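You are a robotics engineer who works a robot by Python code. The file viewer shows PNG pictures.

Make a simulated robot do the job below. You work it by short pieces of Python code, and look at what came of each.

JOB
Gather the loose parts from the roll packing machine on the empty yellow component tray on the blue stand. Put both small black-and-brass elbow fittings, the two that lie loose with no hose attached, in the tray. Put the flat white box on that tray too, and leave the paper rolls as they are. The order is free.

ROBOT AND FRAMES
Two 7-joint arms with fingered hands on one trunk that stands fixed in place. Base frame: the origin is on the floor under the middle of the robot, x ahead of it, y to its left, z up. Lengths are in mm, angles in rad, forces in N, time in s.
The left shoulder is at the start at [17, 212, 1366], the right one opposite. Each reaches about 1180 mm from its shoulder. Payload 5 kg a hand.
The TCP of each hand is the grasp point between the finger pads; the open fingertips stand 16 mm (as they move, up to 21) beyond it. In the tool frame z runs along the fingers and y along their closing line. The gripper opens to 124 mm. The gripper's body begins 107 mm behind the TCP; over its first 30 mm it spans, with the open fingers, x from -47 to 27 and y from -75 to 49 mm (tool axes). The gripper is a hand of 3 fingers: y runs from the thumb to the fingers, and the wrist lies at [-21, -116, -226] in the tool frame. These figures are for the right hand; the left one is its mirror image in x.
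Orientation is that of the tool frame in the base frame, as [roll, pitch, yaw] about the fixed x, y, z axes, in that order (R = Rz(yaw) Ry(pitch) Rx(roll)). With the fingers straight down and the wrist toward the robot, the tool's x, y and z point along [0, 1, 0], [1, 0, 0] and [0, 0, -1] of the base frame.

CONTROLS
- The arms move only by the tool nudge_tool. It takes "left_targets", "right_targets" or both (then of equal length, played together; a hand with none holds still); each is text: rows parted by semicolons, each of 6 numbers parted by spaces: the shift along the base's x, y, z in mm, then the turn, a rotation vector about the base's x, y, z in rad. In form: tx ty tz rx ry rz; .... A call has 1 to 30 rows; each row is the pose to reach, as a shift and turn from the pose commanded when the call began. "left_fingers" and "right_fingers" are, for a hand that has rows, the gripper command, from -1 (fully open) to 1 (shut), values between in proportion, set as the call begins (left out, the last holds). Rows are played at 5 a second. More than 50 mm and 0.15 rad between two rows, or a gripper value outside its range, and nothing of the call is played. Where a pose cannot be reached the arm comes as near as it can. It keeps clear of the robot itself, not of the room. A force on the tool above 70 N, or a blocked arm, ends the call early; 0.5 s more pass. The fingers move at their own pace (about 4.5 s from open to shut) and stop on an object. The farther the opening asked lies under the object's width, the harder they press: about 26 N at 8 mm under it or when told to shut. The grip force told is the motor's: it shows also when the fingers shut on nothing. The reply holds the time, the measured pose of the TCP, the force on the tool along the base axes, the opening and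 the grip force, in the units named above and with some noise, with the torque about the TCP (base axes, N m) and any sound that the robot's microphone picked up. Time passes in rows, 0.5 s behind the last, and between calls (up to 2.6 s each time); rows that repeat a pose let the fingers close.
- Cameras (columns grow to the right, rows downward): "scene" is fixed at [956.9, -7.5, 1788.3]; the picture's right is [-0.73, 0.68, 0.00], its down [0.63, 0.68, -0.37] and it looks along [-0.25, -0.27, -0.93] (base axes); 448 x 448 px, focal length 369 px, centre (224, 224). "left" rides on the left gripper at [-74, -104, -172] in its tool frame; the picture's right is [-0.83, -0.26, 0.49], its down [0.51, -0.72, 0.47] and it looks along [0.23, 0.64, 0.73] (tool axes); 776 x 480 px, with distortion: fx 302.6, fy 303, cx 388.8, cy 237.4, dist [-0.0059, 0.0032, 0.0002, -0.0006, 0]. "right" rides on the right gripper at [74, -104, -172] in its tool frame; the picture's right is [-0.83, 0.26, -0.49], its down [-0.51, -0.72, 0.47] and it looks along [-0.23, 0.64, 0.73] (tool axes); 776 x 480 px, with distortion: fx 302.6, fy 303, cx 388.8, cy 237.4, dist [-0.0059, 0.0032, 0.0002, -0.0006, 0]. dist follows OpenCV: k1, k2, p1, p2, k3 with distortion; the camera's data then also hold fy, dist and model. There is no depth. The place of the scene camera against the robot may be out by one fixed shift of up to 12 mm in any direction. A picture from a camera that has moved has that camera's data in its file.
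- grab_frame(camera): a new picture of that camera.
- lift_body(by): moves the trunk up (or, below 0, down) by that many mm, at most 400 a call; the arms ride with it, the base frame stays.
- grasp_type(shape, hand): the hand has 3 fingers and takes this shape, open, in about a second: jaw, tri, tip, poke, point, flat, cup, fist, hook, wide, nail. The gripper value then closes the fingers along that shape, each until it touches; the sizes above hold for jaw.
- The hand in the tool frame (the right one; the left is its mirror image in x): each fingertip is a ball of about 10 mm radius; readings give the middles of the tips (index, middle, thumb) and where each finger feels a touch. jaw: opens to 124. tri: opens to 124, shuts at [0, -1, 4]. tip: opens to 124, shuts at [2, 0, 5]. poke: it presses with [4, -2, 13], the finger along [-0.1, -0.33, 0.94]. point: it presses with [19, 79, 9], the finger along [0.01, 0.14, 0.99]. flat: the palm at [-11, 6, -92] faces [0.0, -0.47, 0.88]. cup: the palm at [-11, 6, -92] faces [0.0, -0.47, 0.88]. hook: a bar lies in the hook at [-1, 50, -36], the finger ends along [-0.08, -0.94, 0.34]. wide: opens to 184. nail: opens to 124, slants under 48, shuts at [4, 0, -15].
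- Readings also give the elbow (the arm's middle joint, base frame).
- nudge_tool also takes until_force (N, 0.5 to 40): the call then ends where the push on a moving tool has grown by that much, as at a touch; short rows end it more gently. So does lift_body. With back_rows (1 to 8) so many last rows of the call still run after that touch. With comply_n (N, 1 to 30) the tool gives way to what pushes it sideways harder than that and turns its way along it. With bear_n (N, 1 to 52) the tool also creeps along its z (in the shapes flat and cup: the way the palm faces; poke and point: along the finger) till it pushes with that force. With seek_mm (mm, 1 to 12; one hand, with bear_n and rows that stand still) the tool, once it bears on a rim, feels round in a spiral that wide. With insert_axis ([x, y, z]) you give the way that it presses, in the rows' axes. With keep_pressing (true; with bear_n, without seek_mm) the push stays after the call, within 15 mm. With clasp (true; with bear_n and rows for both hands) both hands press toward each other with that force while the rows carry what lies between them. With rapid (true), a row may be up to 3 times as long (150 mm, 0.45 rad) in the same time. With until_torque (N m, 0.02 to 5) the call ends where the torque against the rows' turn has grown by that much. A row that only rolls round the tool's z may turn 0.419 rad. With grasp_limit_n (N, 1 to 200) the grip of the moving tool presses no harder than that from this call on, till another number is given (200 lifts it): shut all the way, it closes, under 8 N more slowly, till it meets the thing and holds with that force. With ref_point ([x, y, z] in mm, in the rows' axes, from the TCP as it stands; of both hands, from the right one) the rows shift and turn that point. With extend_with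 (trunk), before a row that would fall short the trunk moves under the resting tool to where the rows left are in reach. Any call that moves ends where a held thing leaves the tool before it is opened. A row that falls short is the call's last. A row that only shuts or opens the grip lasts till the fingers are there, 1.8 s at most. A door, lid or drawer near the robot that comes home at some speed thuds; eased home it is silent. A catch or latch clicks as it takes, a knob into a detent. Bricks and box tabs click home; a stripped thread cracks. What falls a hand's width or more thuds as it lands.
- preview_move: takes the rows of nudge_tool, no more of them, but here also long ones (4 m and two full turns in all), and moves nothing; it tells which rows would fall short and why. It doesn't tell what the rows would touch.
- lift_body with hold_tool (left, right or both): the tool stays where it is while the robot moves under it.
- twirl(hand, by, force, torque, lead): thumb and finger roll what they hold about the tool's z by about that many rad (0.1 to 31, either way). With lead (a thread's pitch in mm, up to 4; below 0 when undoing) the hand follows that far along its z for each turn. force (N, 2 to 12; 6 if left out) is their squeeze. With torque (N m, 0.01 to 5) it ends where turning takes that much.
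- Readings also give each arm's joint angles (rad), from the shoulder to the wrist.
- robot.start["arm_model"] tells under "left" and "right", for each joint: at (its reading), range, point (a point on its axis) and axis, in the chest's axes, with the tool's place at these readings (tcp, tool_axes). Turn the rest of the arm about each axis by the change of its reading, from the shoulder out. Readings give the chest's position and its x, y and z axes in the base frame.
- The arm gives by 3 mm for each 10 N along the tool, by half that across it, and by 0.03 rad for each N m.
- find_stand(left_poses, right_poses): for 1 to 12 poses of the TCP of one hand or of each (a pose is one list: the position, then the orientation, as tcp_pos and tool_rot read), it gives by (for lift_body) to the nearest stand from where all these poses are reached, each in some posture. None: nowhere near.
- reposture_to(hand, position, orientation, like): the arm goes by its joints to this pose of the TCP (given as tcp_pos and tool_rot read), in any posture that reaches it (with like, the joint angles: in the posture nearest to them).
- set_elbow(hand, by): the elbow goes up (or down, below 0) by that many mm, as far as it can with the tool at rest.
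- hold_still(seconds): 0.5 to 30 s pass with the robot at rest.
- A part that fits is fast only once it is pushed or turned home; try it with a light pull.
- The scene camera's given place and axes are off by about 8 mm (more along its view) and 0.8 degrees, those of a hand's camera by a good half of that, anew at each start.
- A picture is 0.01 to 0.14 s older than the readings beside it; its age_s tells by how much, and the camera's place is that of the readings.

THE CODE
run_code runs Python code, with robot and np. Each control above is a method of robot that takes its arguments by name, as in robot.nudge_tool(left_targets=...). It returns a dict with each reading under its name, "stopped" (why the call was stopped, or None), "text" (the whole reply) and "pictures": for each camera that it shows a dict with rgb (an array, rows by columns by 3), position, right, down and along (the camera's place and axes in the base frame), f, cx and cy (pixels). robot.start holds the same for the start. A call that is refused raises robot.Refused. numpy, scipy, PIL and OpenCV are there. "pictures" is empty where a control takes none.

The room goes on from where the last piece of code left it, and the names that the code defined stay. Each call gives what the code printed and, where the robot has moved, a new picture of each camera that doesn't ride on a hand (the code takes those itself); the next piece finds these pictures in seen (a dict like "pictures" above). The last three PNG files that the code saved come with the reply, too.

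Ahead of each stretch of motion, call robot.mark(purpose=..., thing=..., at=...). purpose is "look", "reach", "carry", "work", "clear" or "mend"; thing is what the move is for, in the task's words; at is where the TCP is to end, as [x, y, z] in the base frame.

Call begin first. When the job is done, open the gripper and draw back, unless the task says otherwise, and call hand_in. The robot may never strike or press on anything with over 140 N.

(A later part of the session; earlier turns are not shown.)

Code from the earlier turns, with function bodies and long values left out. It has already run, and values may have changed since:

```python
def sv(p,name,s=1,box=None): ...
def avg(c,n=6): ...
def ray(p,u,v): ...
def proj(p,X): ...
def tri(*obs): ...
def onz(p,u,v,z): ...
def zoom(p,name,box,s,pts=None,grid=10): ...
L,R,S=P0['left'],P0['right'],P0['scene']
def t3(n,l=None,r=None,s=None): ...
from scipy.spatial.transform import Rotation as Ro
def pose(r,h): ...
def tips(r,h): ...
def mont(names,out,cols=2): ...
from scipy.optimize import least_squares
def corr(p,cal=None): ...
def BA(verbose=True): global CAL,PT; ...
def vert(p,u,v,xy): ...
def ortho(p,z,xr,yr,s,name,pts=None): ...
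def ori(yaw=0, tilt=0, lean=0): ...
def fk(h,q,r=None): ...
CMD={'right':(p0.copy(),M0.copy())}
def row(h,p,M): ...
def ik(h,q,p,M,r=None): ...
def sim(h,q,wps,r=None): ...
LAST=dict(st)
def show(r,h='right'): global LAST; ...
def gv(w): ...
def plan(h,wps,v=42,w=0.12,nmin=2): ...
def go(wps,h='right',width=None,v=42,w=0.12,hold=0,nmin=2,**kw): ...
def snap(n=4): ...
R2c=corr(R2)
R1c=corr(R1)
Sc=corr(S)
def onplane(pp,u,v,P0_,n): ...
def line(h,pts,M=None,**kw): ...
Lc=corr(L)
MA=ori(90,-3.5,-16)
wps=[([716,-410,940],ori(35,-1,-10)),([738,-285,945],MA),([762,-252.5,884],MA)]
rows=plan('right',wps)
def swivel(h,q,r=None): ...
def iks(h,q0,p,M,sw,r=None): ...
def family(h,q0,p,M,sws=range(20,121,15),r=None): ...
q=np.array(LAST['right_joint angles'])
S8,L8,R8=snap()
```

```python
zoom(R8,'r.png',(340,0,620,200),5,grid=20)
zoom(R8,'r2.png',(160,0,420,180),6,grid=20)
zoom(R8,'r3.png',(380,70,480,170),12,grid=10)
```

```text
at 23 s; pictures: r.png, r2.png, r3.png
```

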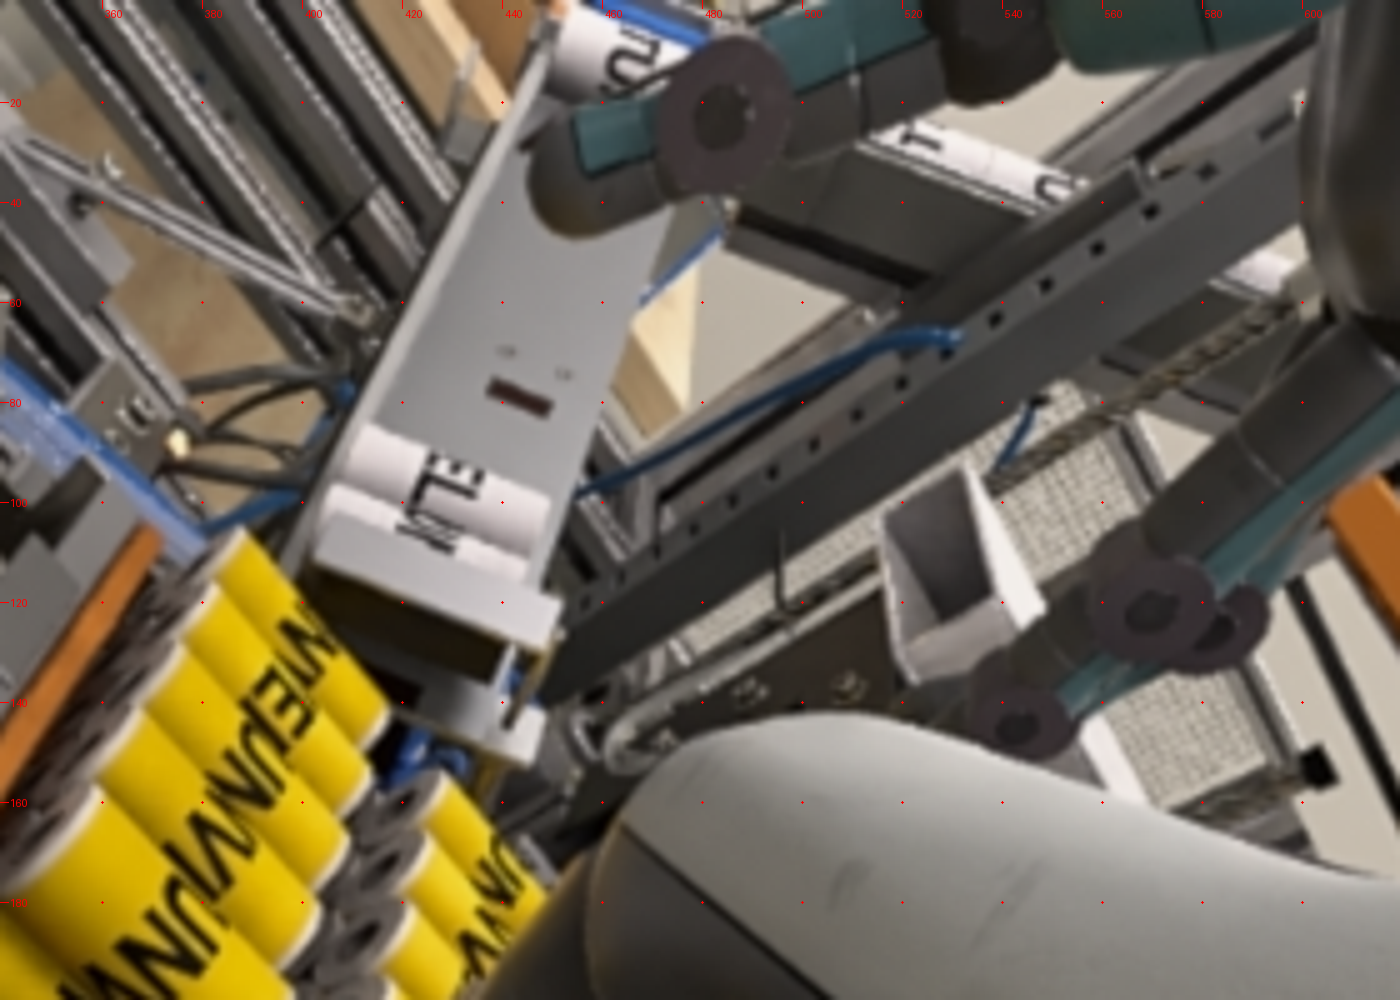

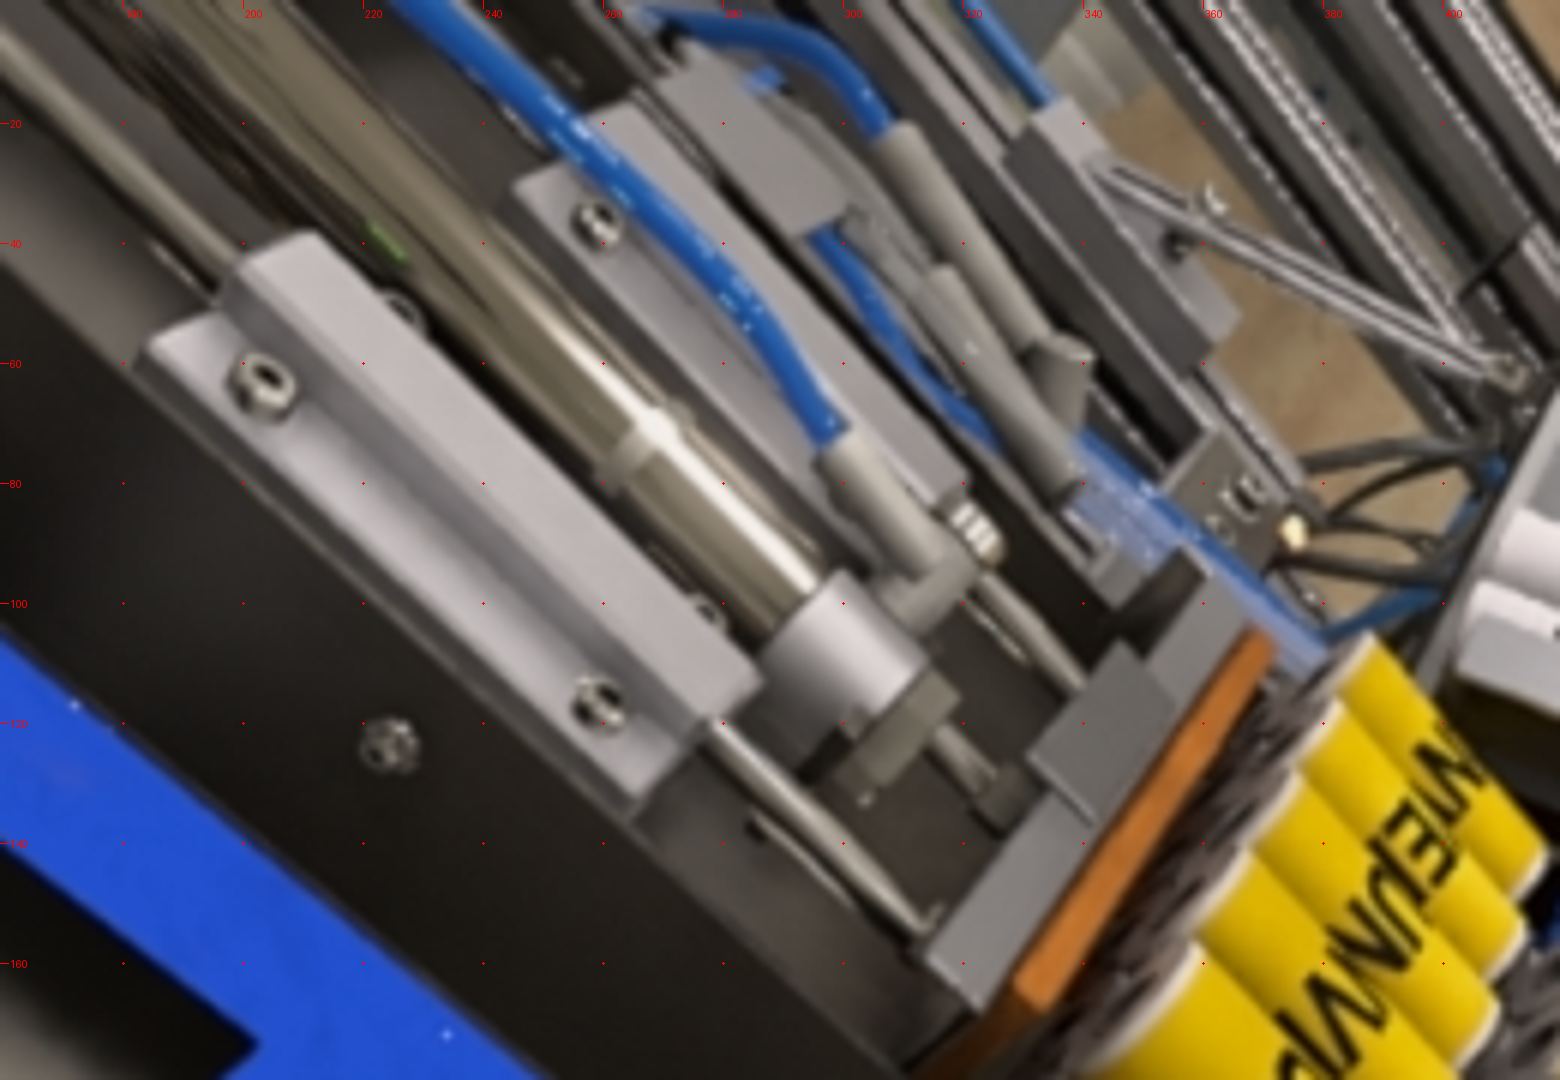

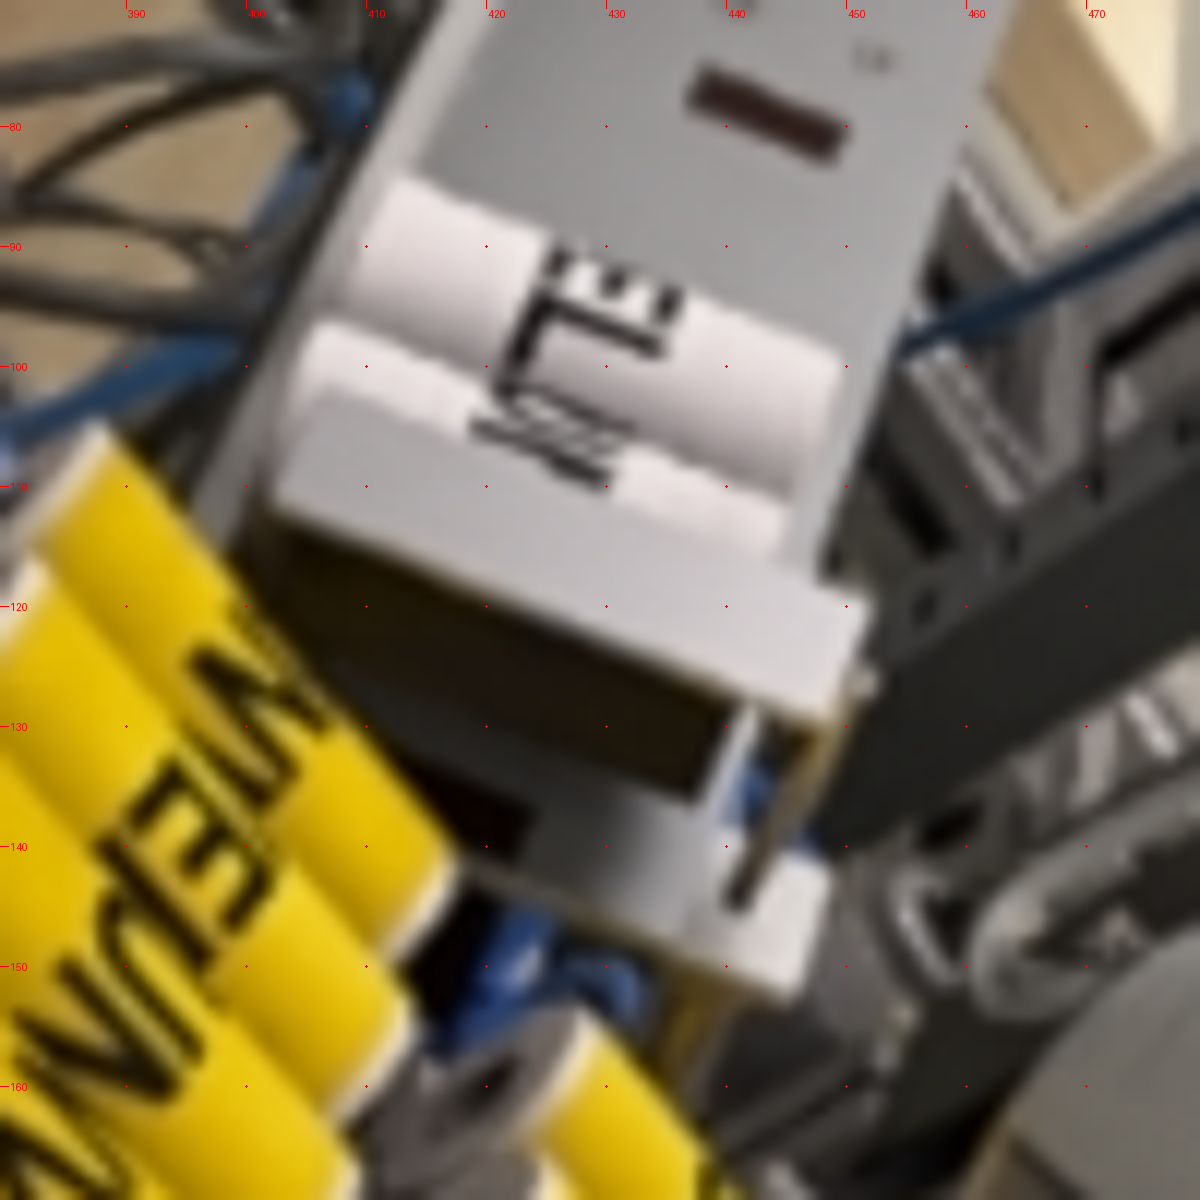

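```python
R8c=corr(R8)
print('sensor',tri((R8c,443,79),(Sc,347.3,339.3),(Lc,276,418)))
print('upper roll',tri((R8c,463,12),(Sc,444,400)))
print('stopper corner',tri((R8c,448.5,129.5),(Sc,288,292)))
print('pusher plate',tri((R8c,331,125.5),(Lc,574,417),(R2c,209,194)),tri((R8c,346,106.5),(Lc,519,439),(R2c,118,145)),tri((R8c,341.5,136),(Lc,563,397.5),(R2c,223,178)))
print('pusher bar',tri((R8c,314,159),(Lc,637,382.5),(R2c,301,239)))
for u,v in [(340,180),(360,157),(400,185),(448,190),(448,275),(400,262),(380,230),(330,245)]: print((u,v),onz(Sc,u,v,983),onz(Sc,u,v,870))
CMD['left']=pose(LAST,'left')
def siml(wps):
    q=np.array(LAST['left_joint angles']);
    for p,M in plan('left',wps):
        q=ik('left',q,p,M,LAST);pts,_,_=fk('left',q,LAST);print(p.round(0),q.round(2),'elb',pts[3].round(0),'wr',pts[5].round(0),proj(Sc,pts[[3,5,7]]).round(0).tolist())
siml([([715,-10,1140],ori(-10)),([640,170,1240],ori(-60))])
```

```text
sensor (array([728.7, 140.1, 968. ]), [1.3, 1.4, 2.4])
upper roll (array([ 693.5,  330.4, 1017.6]), [0.4, 0.4])
stopper corner (array([750.3, -14.6, 980.8]), [0.3, 0.3])
pusher plate (array([ 642.2, -123.9,  930. ]), [1.3, 1.3, 0.8]) (array([641.8, -78.5, 930.2]), [0.6, 1.3, 1.1]) (array([ 655.9, -123.7,  930.2]), [1.1, 1.7, 1.4])
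pusher bar (array([ 648. , -175.8,  927.4]), [1.0, 1.1, 0.3])
(340, 180) [ 455.7 -117.1  983. ] [ 385.5 -133.4  870. ]
(360, 157) [ 368.5 -125.2  983. ] [ 286.2 -142.7  870. ]
(400, 185) [358.5  -7.5 983. ] [274.9  -8.5 870. ]
(448, 190) [283.8  81.  983. ] [189.8  92.4 870. ]
(448, 275) [462.  203.8 983. ] [392.7 232.2 870. ]
(400, 262) [516.2 112.  983. ] [454.5 127.6 870. ]
(380, 230) [487.9  32.7 983. ] [422.3  37.3 870. ]
(330, 245) [601.4 -23.  983. ] [551.6 -26.2 870. ]
[ 735.  -48. 1067.] [ 1.06  0.23 -0.81  1.73  0.34 -1.71  0.82] elb [ 396.  296. 1084.] wr [ 619.  -25. 1292.] [[536.0, 274.0], [376.0, 189.0], [288.0, 266.0]]
[ 729.  -38. 1091.] [ 1.07  0.25 -0.79  1.77  0.38 -1.73  0.79] elb [ 400.  306. 1092.] wr [ 615.  -10. 1317.] [[543.0, 278.0], [393.0, 186.0], [296.0, 265.0]]
[ 720.  -20. 1126.] [ 1.1   0.29 -0.75  1.82  0.46 -1.76  0.72] elb [ 404.  323. 1105.] wr [ 608.   16. 1352.] [[556.0, 285.0], [423.0, 184.0], [310.0, 264.0]]
[ 708.    5. 1155.] [ 1.11  0.34 -0.7   1.87  0.57 -1.76  0.62] elb [ 403.  348. 1116.] wr [ 601.   53. 1380.] [[574.0, 293.0], [462.0, 189.0], [328.0, 265.0]]
[ 696.   30. 1179.] [ 1.12  0.39 -0.65  1.91  0.69 -1.75  0.52] elb [ 399.  373. 1125.] wr [ 595.   91. 1404.] [[592.0, 301.0], [505.0, 198.0], [348.0, 268.0]]
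[ 686.   55. 1198.] [ 1.13  0.44 -0.6   1.93  0.8  -1.75  0.41] elb [ 394.  396. 1133.] wr [ 592.  127. 1424.] [[610.0, 307.0], [549.0, 211.0], [367.0, 271.0]]
[ 676.   79. 1214.] [ 1.13  0.48 -0.55  1.94  0.92 -1.74  0.3 ] elb [ 387.  416. 1140.] wr [ 591.  161. 1439.] [[627.0, 313.0], [592.0, 227.0], [387.0, 275.0]]
[ 666.  102. 1226.] [ 1.13  0.52 -0.51  1.94  1.03 -1.73  0.18] elb [ 380.  435. 1146.] wr [ 591.  193. 1451.] [[643.0, 318.0], [635.0, 246.0], [406.0, 280.0]]
[ 657.  125. 1234.] [ 1.12  0.56 -0.47  1.93  1.13 -1.73  0.06] elb [ 372.  451. 1150.] wr [ 593.  224. 1459.] [[657.0, 321.0], [675.0, 267.0], [424.0, 286.0]]
[ 648.  148. 1238.] [ 1.12  0.59 -0.43  1.92  1.24 -1.74 -0.06] elb [ 363.  466. 1153.] wr [ 596.  254. 1464.] [[670.0, 324.0], [712.0, 292.0], [441.0, 292.0]]
[ 643.  163. 1240.] [ 1.11  0.61 -0.41  1.9   1.3  -1.75 -0.14] elb [ 358.  475. 1154.] wr [ 599.  272. 1465.] [[677.0, 325.0], [735.0, 309.0], [452.0, 297.0]]
[ 640.  170. 1240.] [ 1.11  0.62 -0.4   1.9   1.33 -1.75 -0.18] elb [ 355.  479. 1154.] wr [ 601.  281. 1466.] [[681.0, 326.0], [745.0, 318.0], [457.0, 299.0]]
at 23 s; pictures: none, as the robot has not moved
```

```python
wl=[([725,-20,1150],ori(-5)),([680,130,1290],ori(-20))]
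siml(wl)
print(robot.preview_move(left_targets=';'.join(row('left',*x) for x in plan('left',wl)))['text'])
```

```text
[ 736.  -51. 1067.] [ 1.06  0.23 -0.82  1.73  0.33 -1.72  0.83] elb [ 397.  293. 1085.] wr [ 621.  -28. 1293.] [[535.0, 273.0], [374.0, 188.0], [287.0, 266.0]]
[ 733.  -44. 1092.] [ 1.08  0.23 -0.8   1.75  0.37 -1.75  0.81] elb [ 403.  297. 1095.] wr [ 618.  -19. 1318.] [[539.0, 276.0], [387.0, 183.0], [292.0, 264.0]]
[ 729.  -30. 1129.] [ 1.12  0.25 -0.76  1.79  0.42 -1.79  0.77] elb [ 411.  307. 1109.] wr [ 614.   -2. 1355.] [[548.0, 281.0], [410.0, 177.0], [303.0, 263.0]]
[ 722.  -12. 1164.] [ 1.15  0.28 -0.72  1.82  0.48 -1.82  0.72] elb [ 417.  319. 1124.] wr [ 609.   21. 1389.] [[559.0, 286.0], [441.0, 174.0], [317.0, 263.0]]
[ 715.   10. 1195.] [ 1.17  0.31 -0.68  1.85  0.55 -1.85  0.67] elb [ 420.  335. 1137.] wr [ 604.   49. 1421.] [[573.0, 292.0], [479.0, 173.0], [334.0, 264.0]]
[ 707.   36. 1224.] [ 1.19  0.35 -0.63  1.88  0.62 -1.87  0.62] elb [ 421.  353. 1149.] wr [ 598.   80. 1449.] [[588.0, 299.0], [525.0, 175.0], [355.0, 268.0]]
[ 699.   65. 1249.] [ 1.21  0.39 -0.58  1.91  0.7  -1.89  0.56] elb [ 419.  373. 1160.] wr [ 592.  114. 1475.] [[606.0, 306.0], [580.0, 181.0], [380.0, 274.0]]
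[ 690.   97. 1271.] [ 1.22  0.43 -0.52  1.92  0.78 -1.91  0.5 ] elb [ 414.  395. 1169.] wr [ 585.  151. 1497.] [[625.0, 312.0], [645.0, 192.0], [407.0, 282.0]]
[ 683.  119. 1284.] [ 1.22  0.46 -0.49  1.93  0.83 -1.91  0.46] elb [ 410.  410. 1174.] wr [ 581.  177. 1510.] [[638.0, 317.0], [693.0, 202.0], [427.0, 288.0]]
[ 680.  130. 1290.] [ 1.22  0.48 -0.47  1.94  0.86 -1.92  0.44] elb [ 407.  417. 1176.] wr [ 578.  190. 1516.] [[644.0, 319.0], [719.0, 208.0], [437.0, 291.0]]
every row is in reach
left fingertips at the last pose, as now bent (base frame): [[744.0, 98.0, 1286.0], [753.0, 121.0, 1285.0], [613.0, 155.0, 1288.0]]
at 23 s; pictures: scene
```

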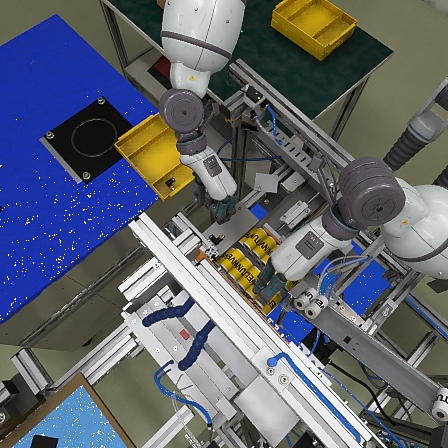

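```python
robot.mark(purpose='look',thing='flat white box, hidden under the left arm',at=[680,130,1290])
r=go(wl,h='left',v=36)
S9,L9,R9=snap()
sv(L9,'l.png',2);zoom(S9,'s.png',(248,110,448,330),6,grid=20)
```

```text
stopped: None
time_s: 25.4
left_tcp_pos: [680.6, 131.3, 1288.7]
left_tool_rot: [-3.141, -0.001, 1.225]
left_ft_force: [-0.6, 0.0, 0.4]
left_ft_torque: [0.0, 0.05, 0.0]
left_gripper_width: 123.4
left_finger_force: 0.0
left_shape: jaw
left_fingertips: [[-8.8, 71.7, 3.8], [15.9, 72.8, 4.5], [-1.0, -72.1, 1.4]]
left_joint angles: [1.312, 0.609, -0.637, 1.934, 0.983, -1.782, 0.539]
left_elbow: [394.6, 466.4, 1223.7]
left joints allow a turn about the tool's z of: [3.316, -2.793]
trunk travel left (down, up): [-550.0, 14.0]
chest position: [-3.4, -0.2, 1371.0]
chest axes: [[0.9845, 0.0001, -0.1756], [-0.0001, 1.0, 0.0001], [0.1756, 0.0, 0.9845]]
at 25 s; pictures: scene, l.png, s.png
```

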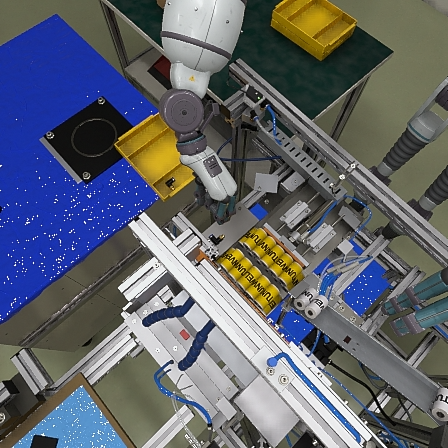

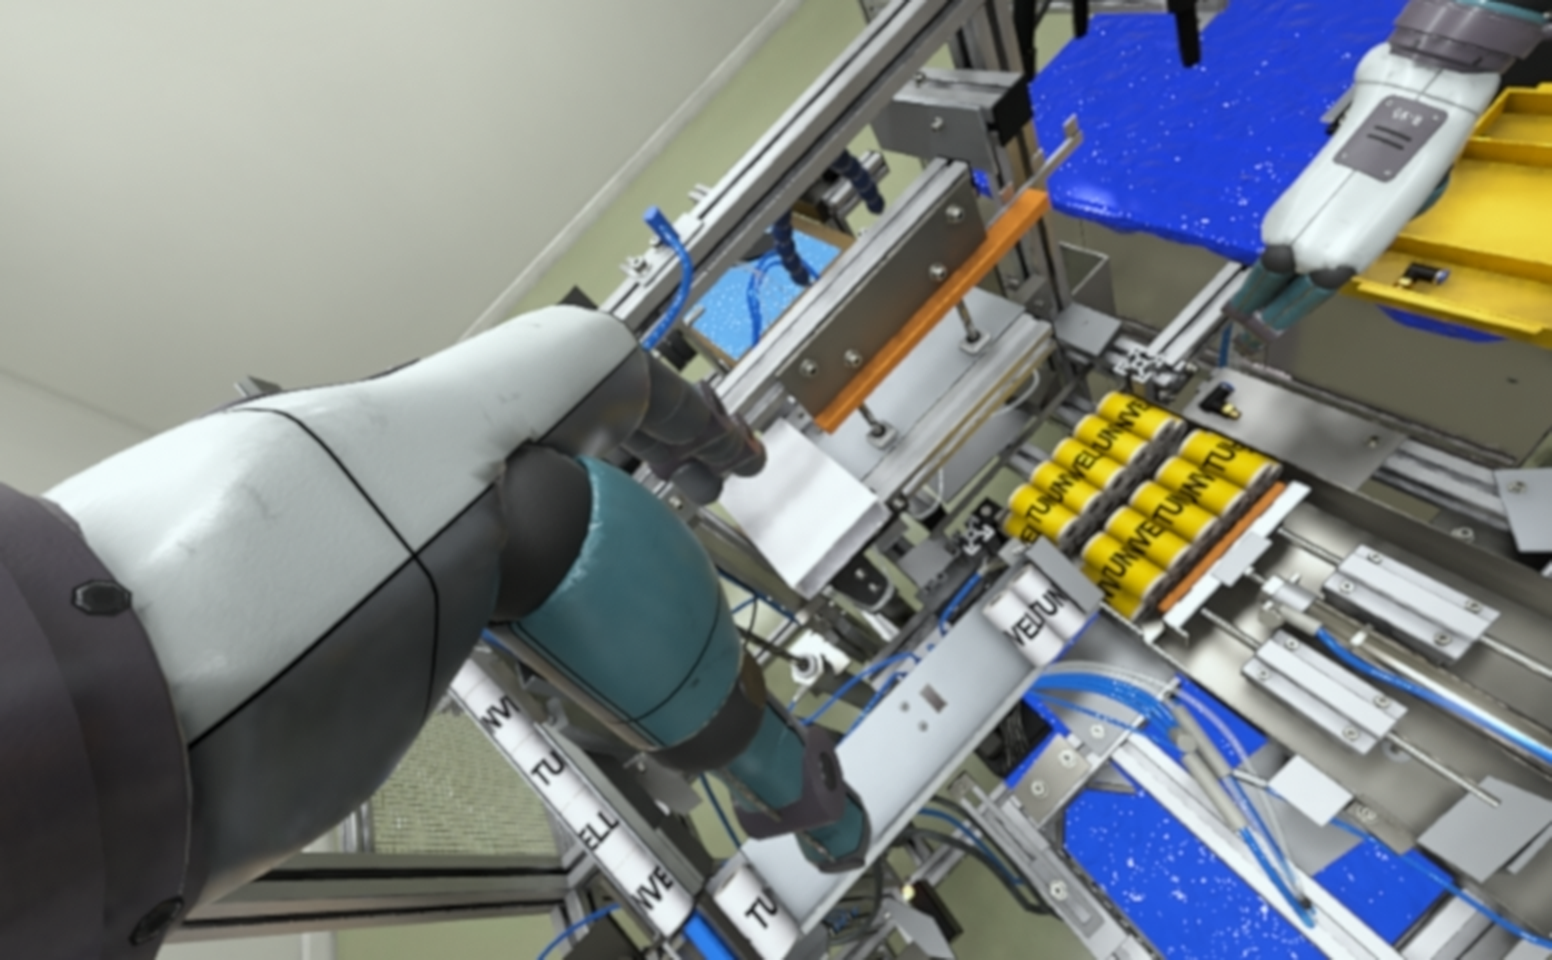

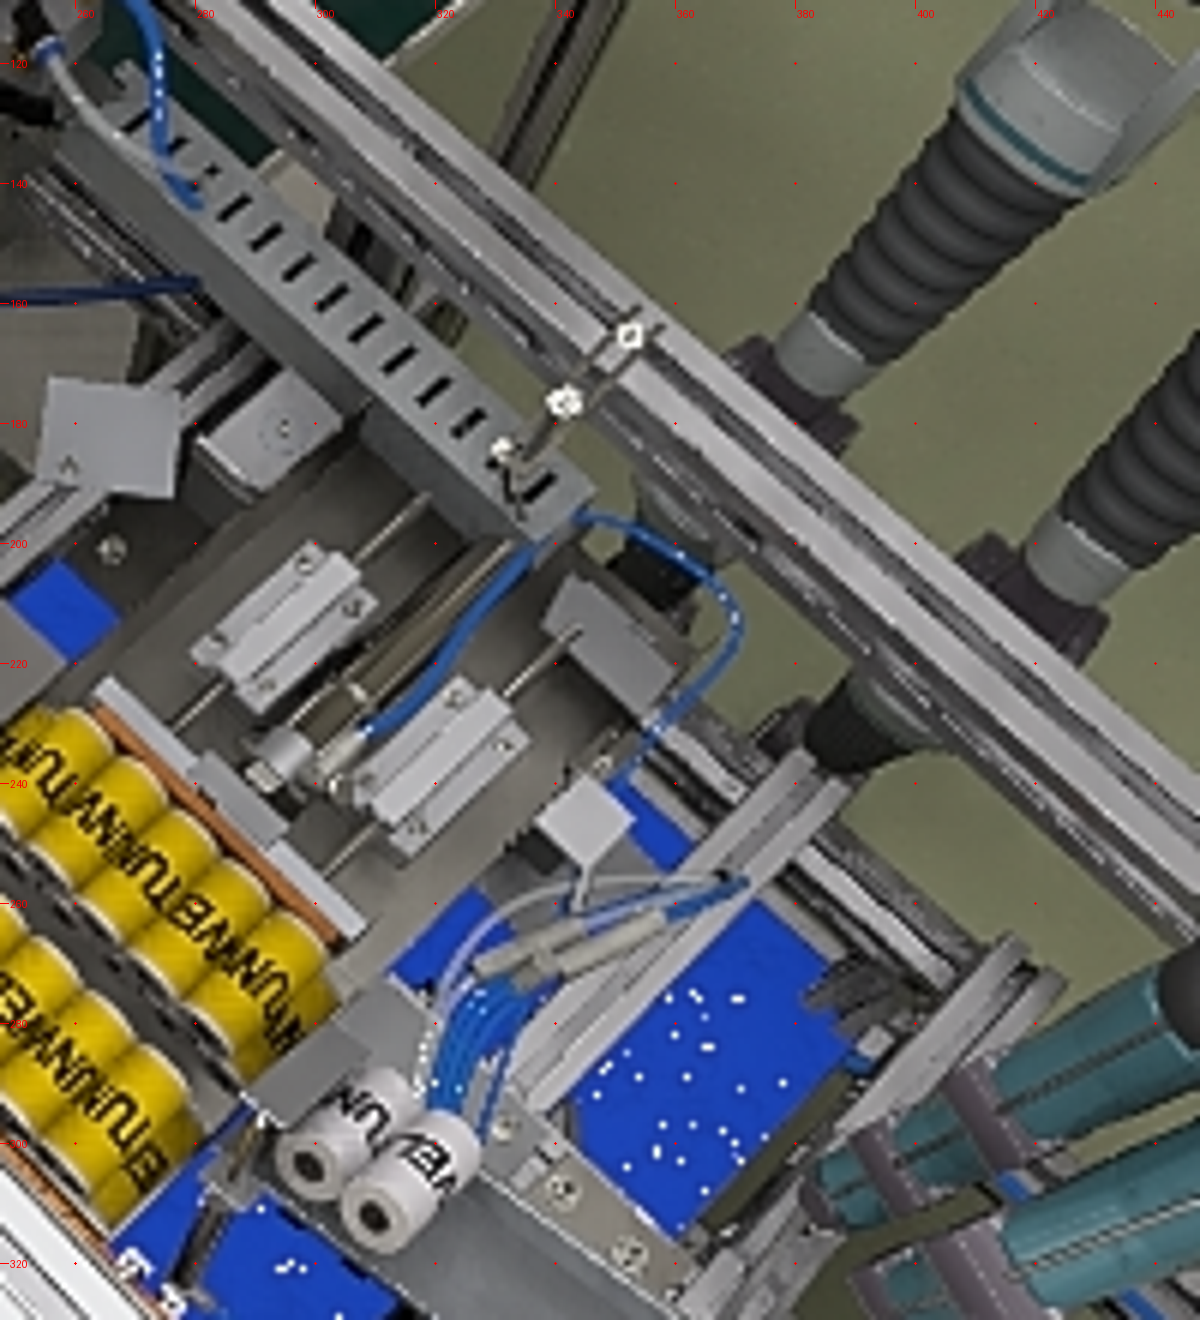

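```python
zoom(L9,'l.png',(320,160,490,340),8)
zoom(R9,'r.png',(490,60,630,190),9)
zoom(S9,'s.png',(200,320,350,448),9)
```

```text
at 25 s; pictures: l.png, r.png, s.png
```

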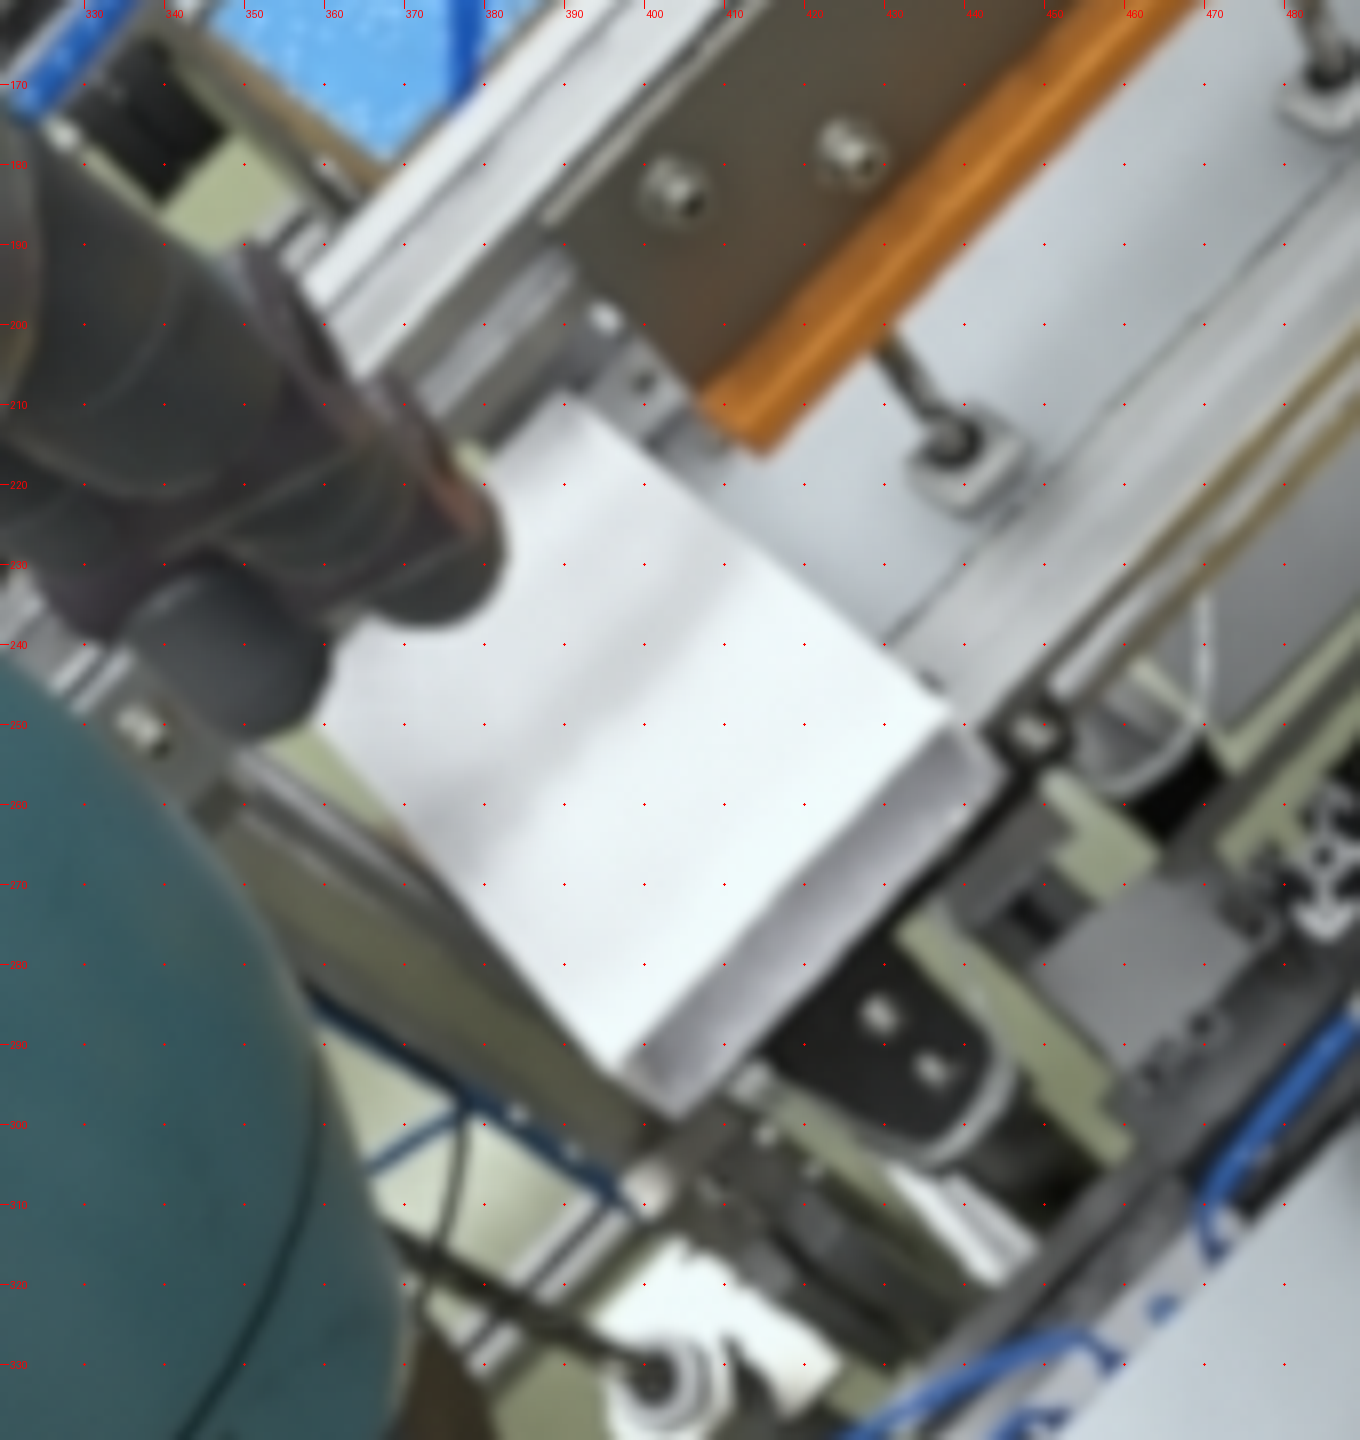

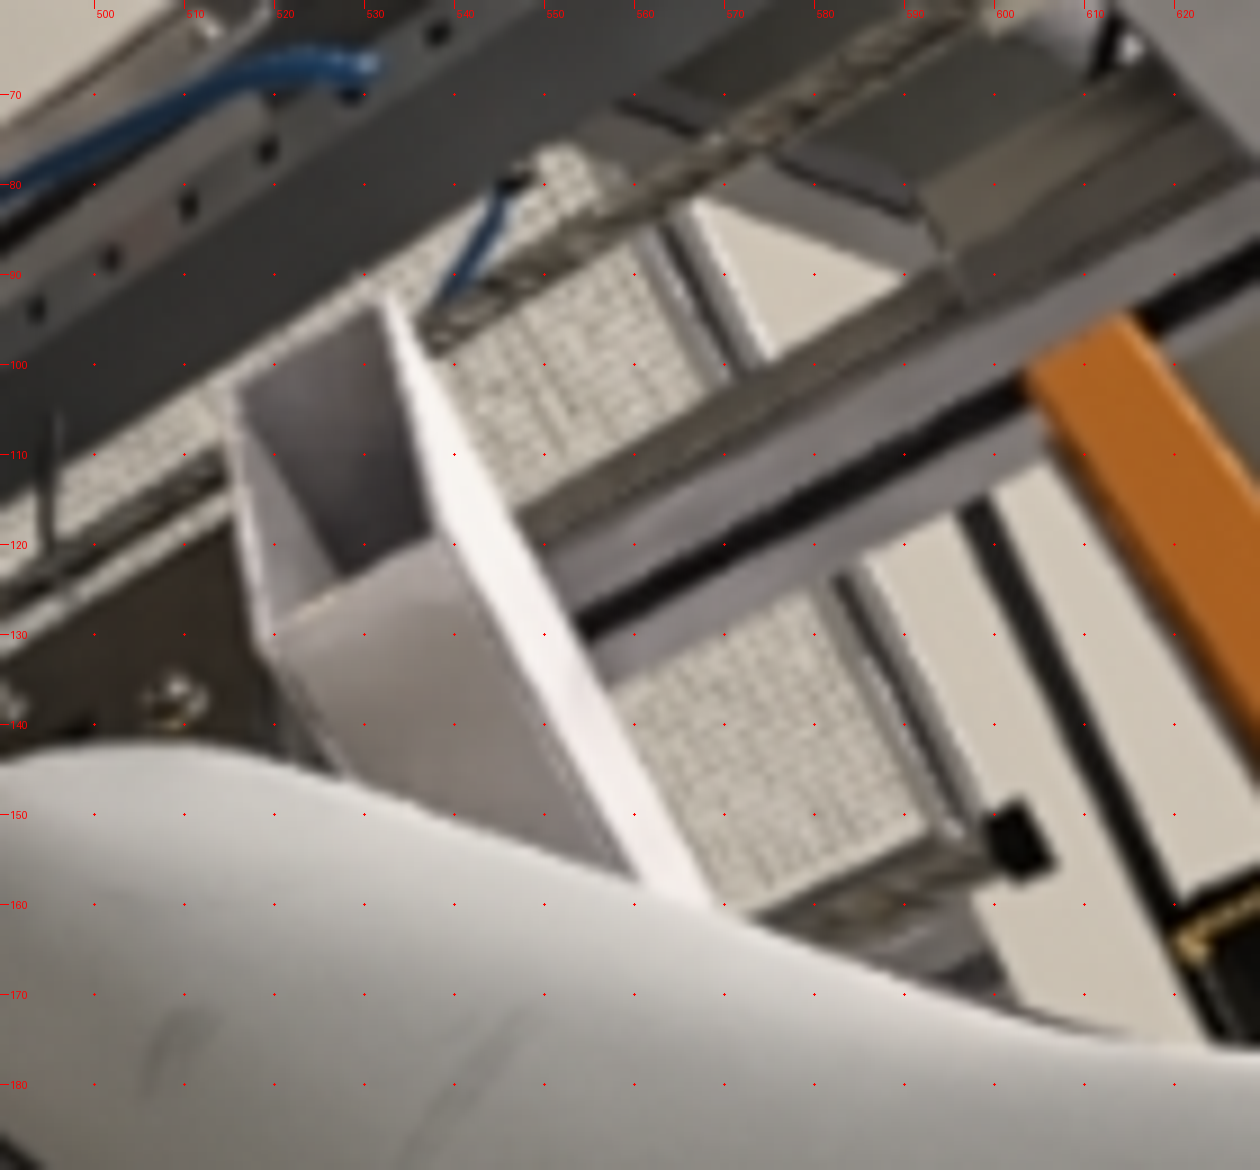

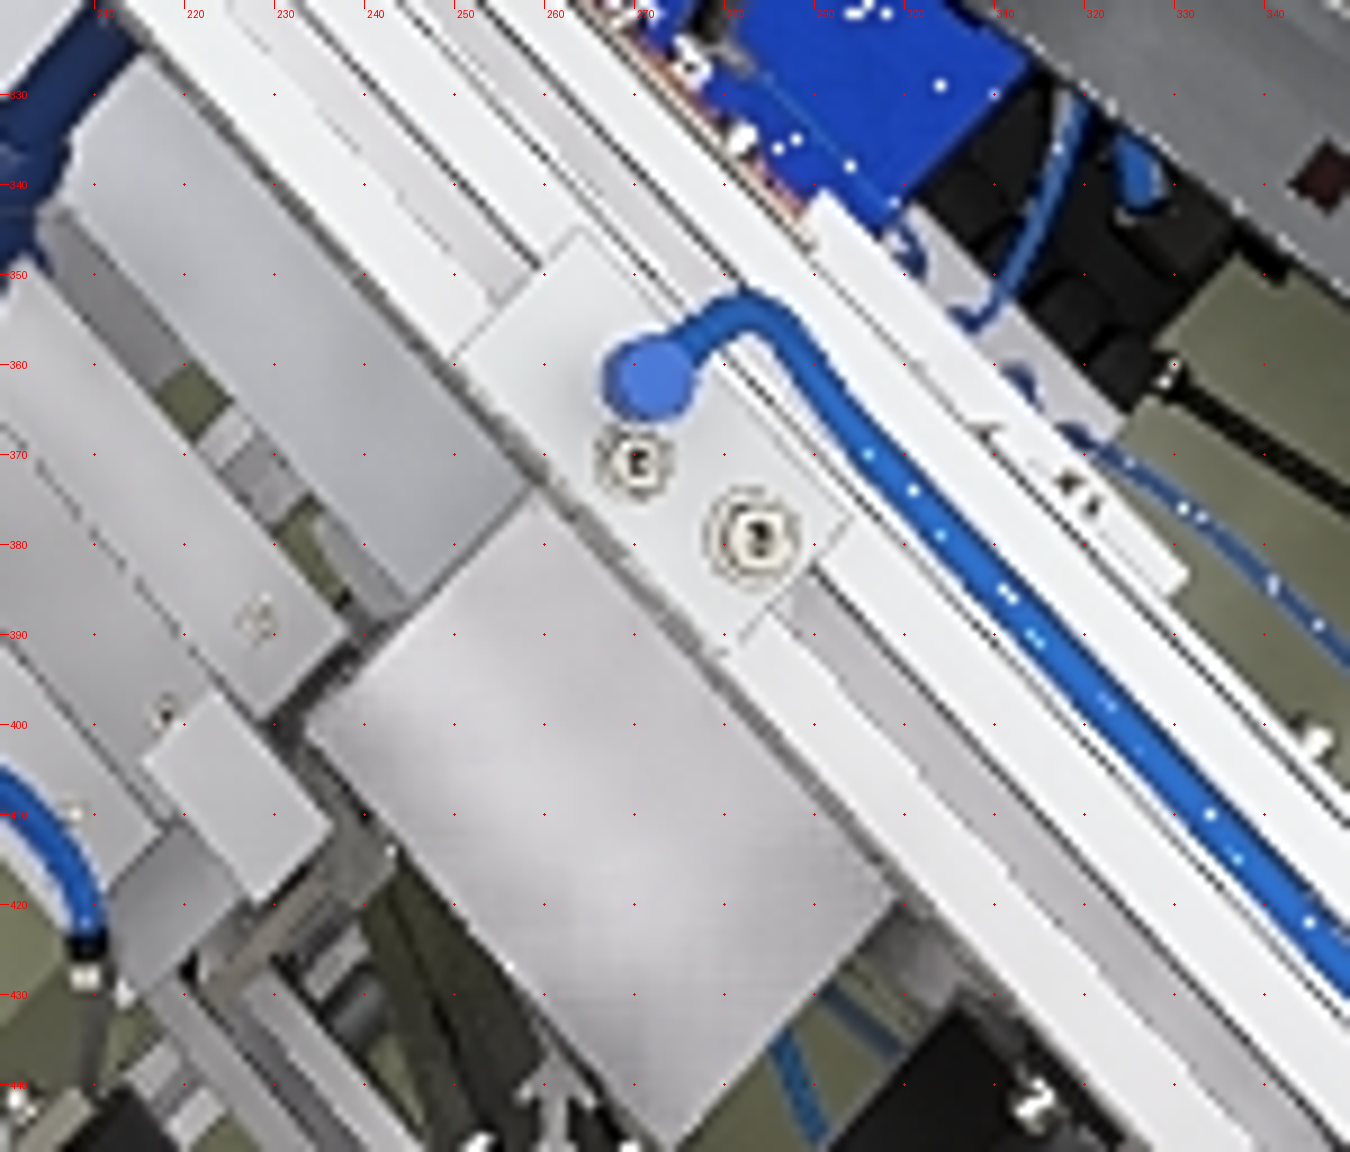

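```python
L9c,R9c=corr(L9),corr(R9)
print('check',proj(L9c,[PT['screw'],PT['post'],PT['wscrew'],[728.7,140.1,968]]))
print('top near left',tri((L9c,395.5,293.5),(R9c,532,91.5)))
print('top near right',tri((L9c,438.5,248.5),(R9c,538,118)))
print('bot near left',tri((L9c,404,299.5),(R9c,514.5,102)))
print('bot near right',tri((L9c,445.5,256),(R9c,518.5,131.5)))
print('top far right',tri((L9c,389,208),(Sc,232.5,399)))
print('top far left',tri((L9c,358,249),(Sc,273,449)))
print('orange end',tri((L9c,415,216),(R9c,603.5,100.5)))
zoom(L9,'l.png',(560,300,776,480),7)
zoom(L9,'l2.png',(270,0,560,330),4,grid=20)
zoom(R9,'r.png',(480,0,776,230),5,grid=20)
```

```text
check [[683.68881329 219.91801317]
 [567.60784817 181.82668402]
 [754.25646149 243.15770647]
 [464.32872036 349.54545049]]
top near left (array([ 833. ,  151.2, 1065.6]), [1.2, 1.2])
top near right (array([ 832.1,   52.2, 1065.2]), [0.2, 0.2])
bot near left (array([ 831.9,  151.1, 1037.3]), [1.1, 1.1])
bot near right (array([ 833.3,   50.9, 1035.8]), [1.3, 1.3])
top far right (array([ 984.6,   51.8, 1061. ]), [1.0, 1.0])
top far left (array([ 987.8,  156.4, 1042.5]), [2.6, 2.6])
orange end (array([ 853.3,   44.8, 1135.9]), [0.3, 0.3])
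at 25 s; pictures: l.png, l2.png, r.png
```

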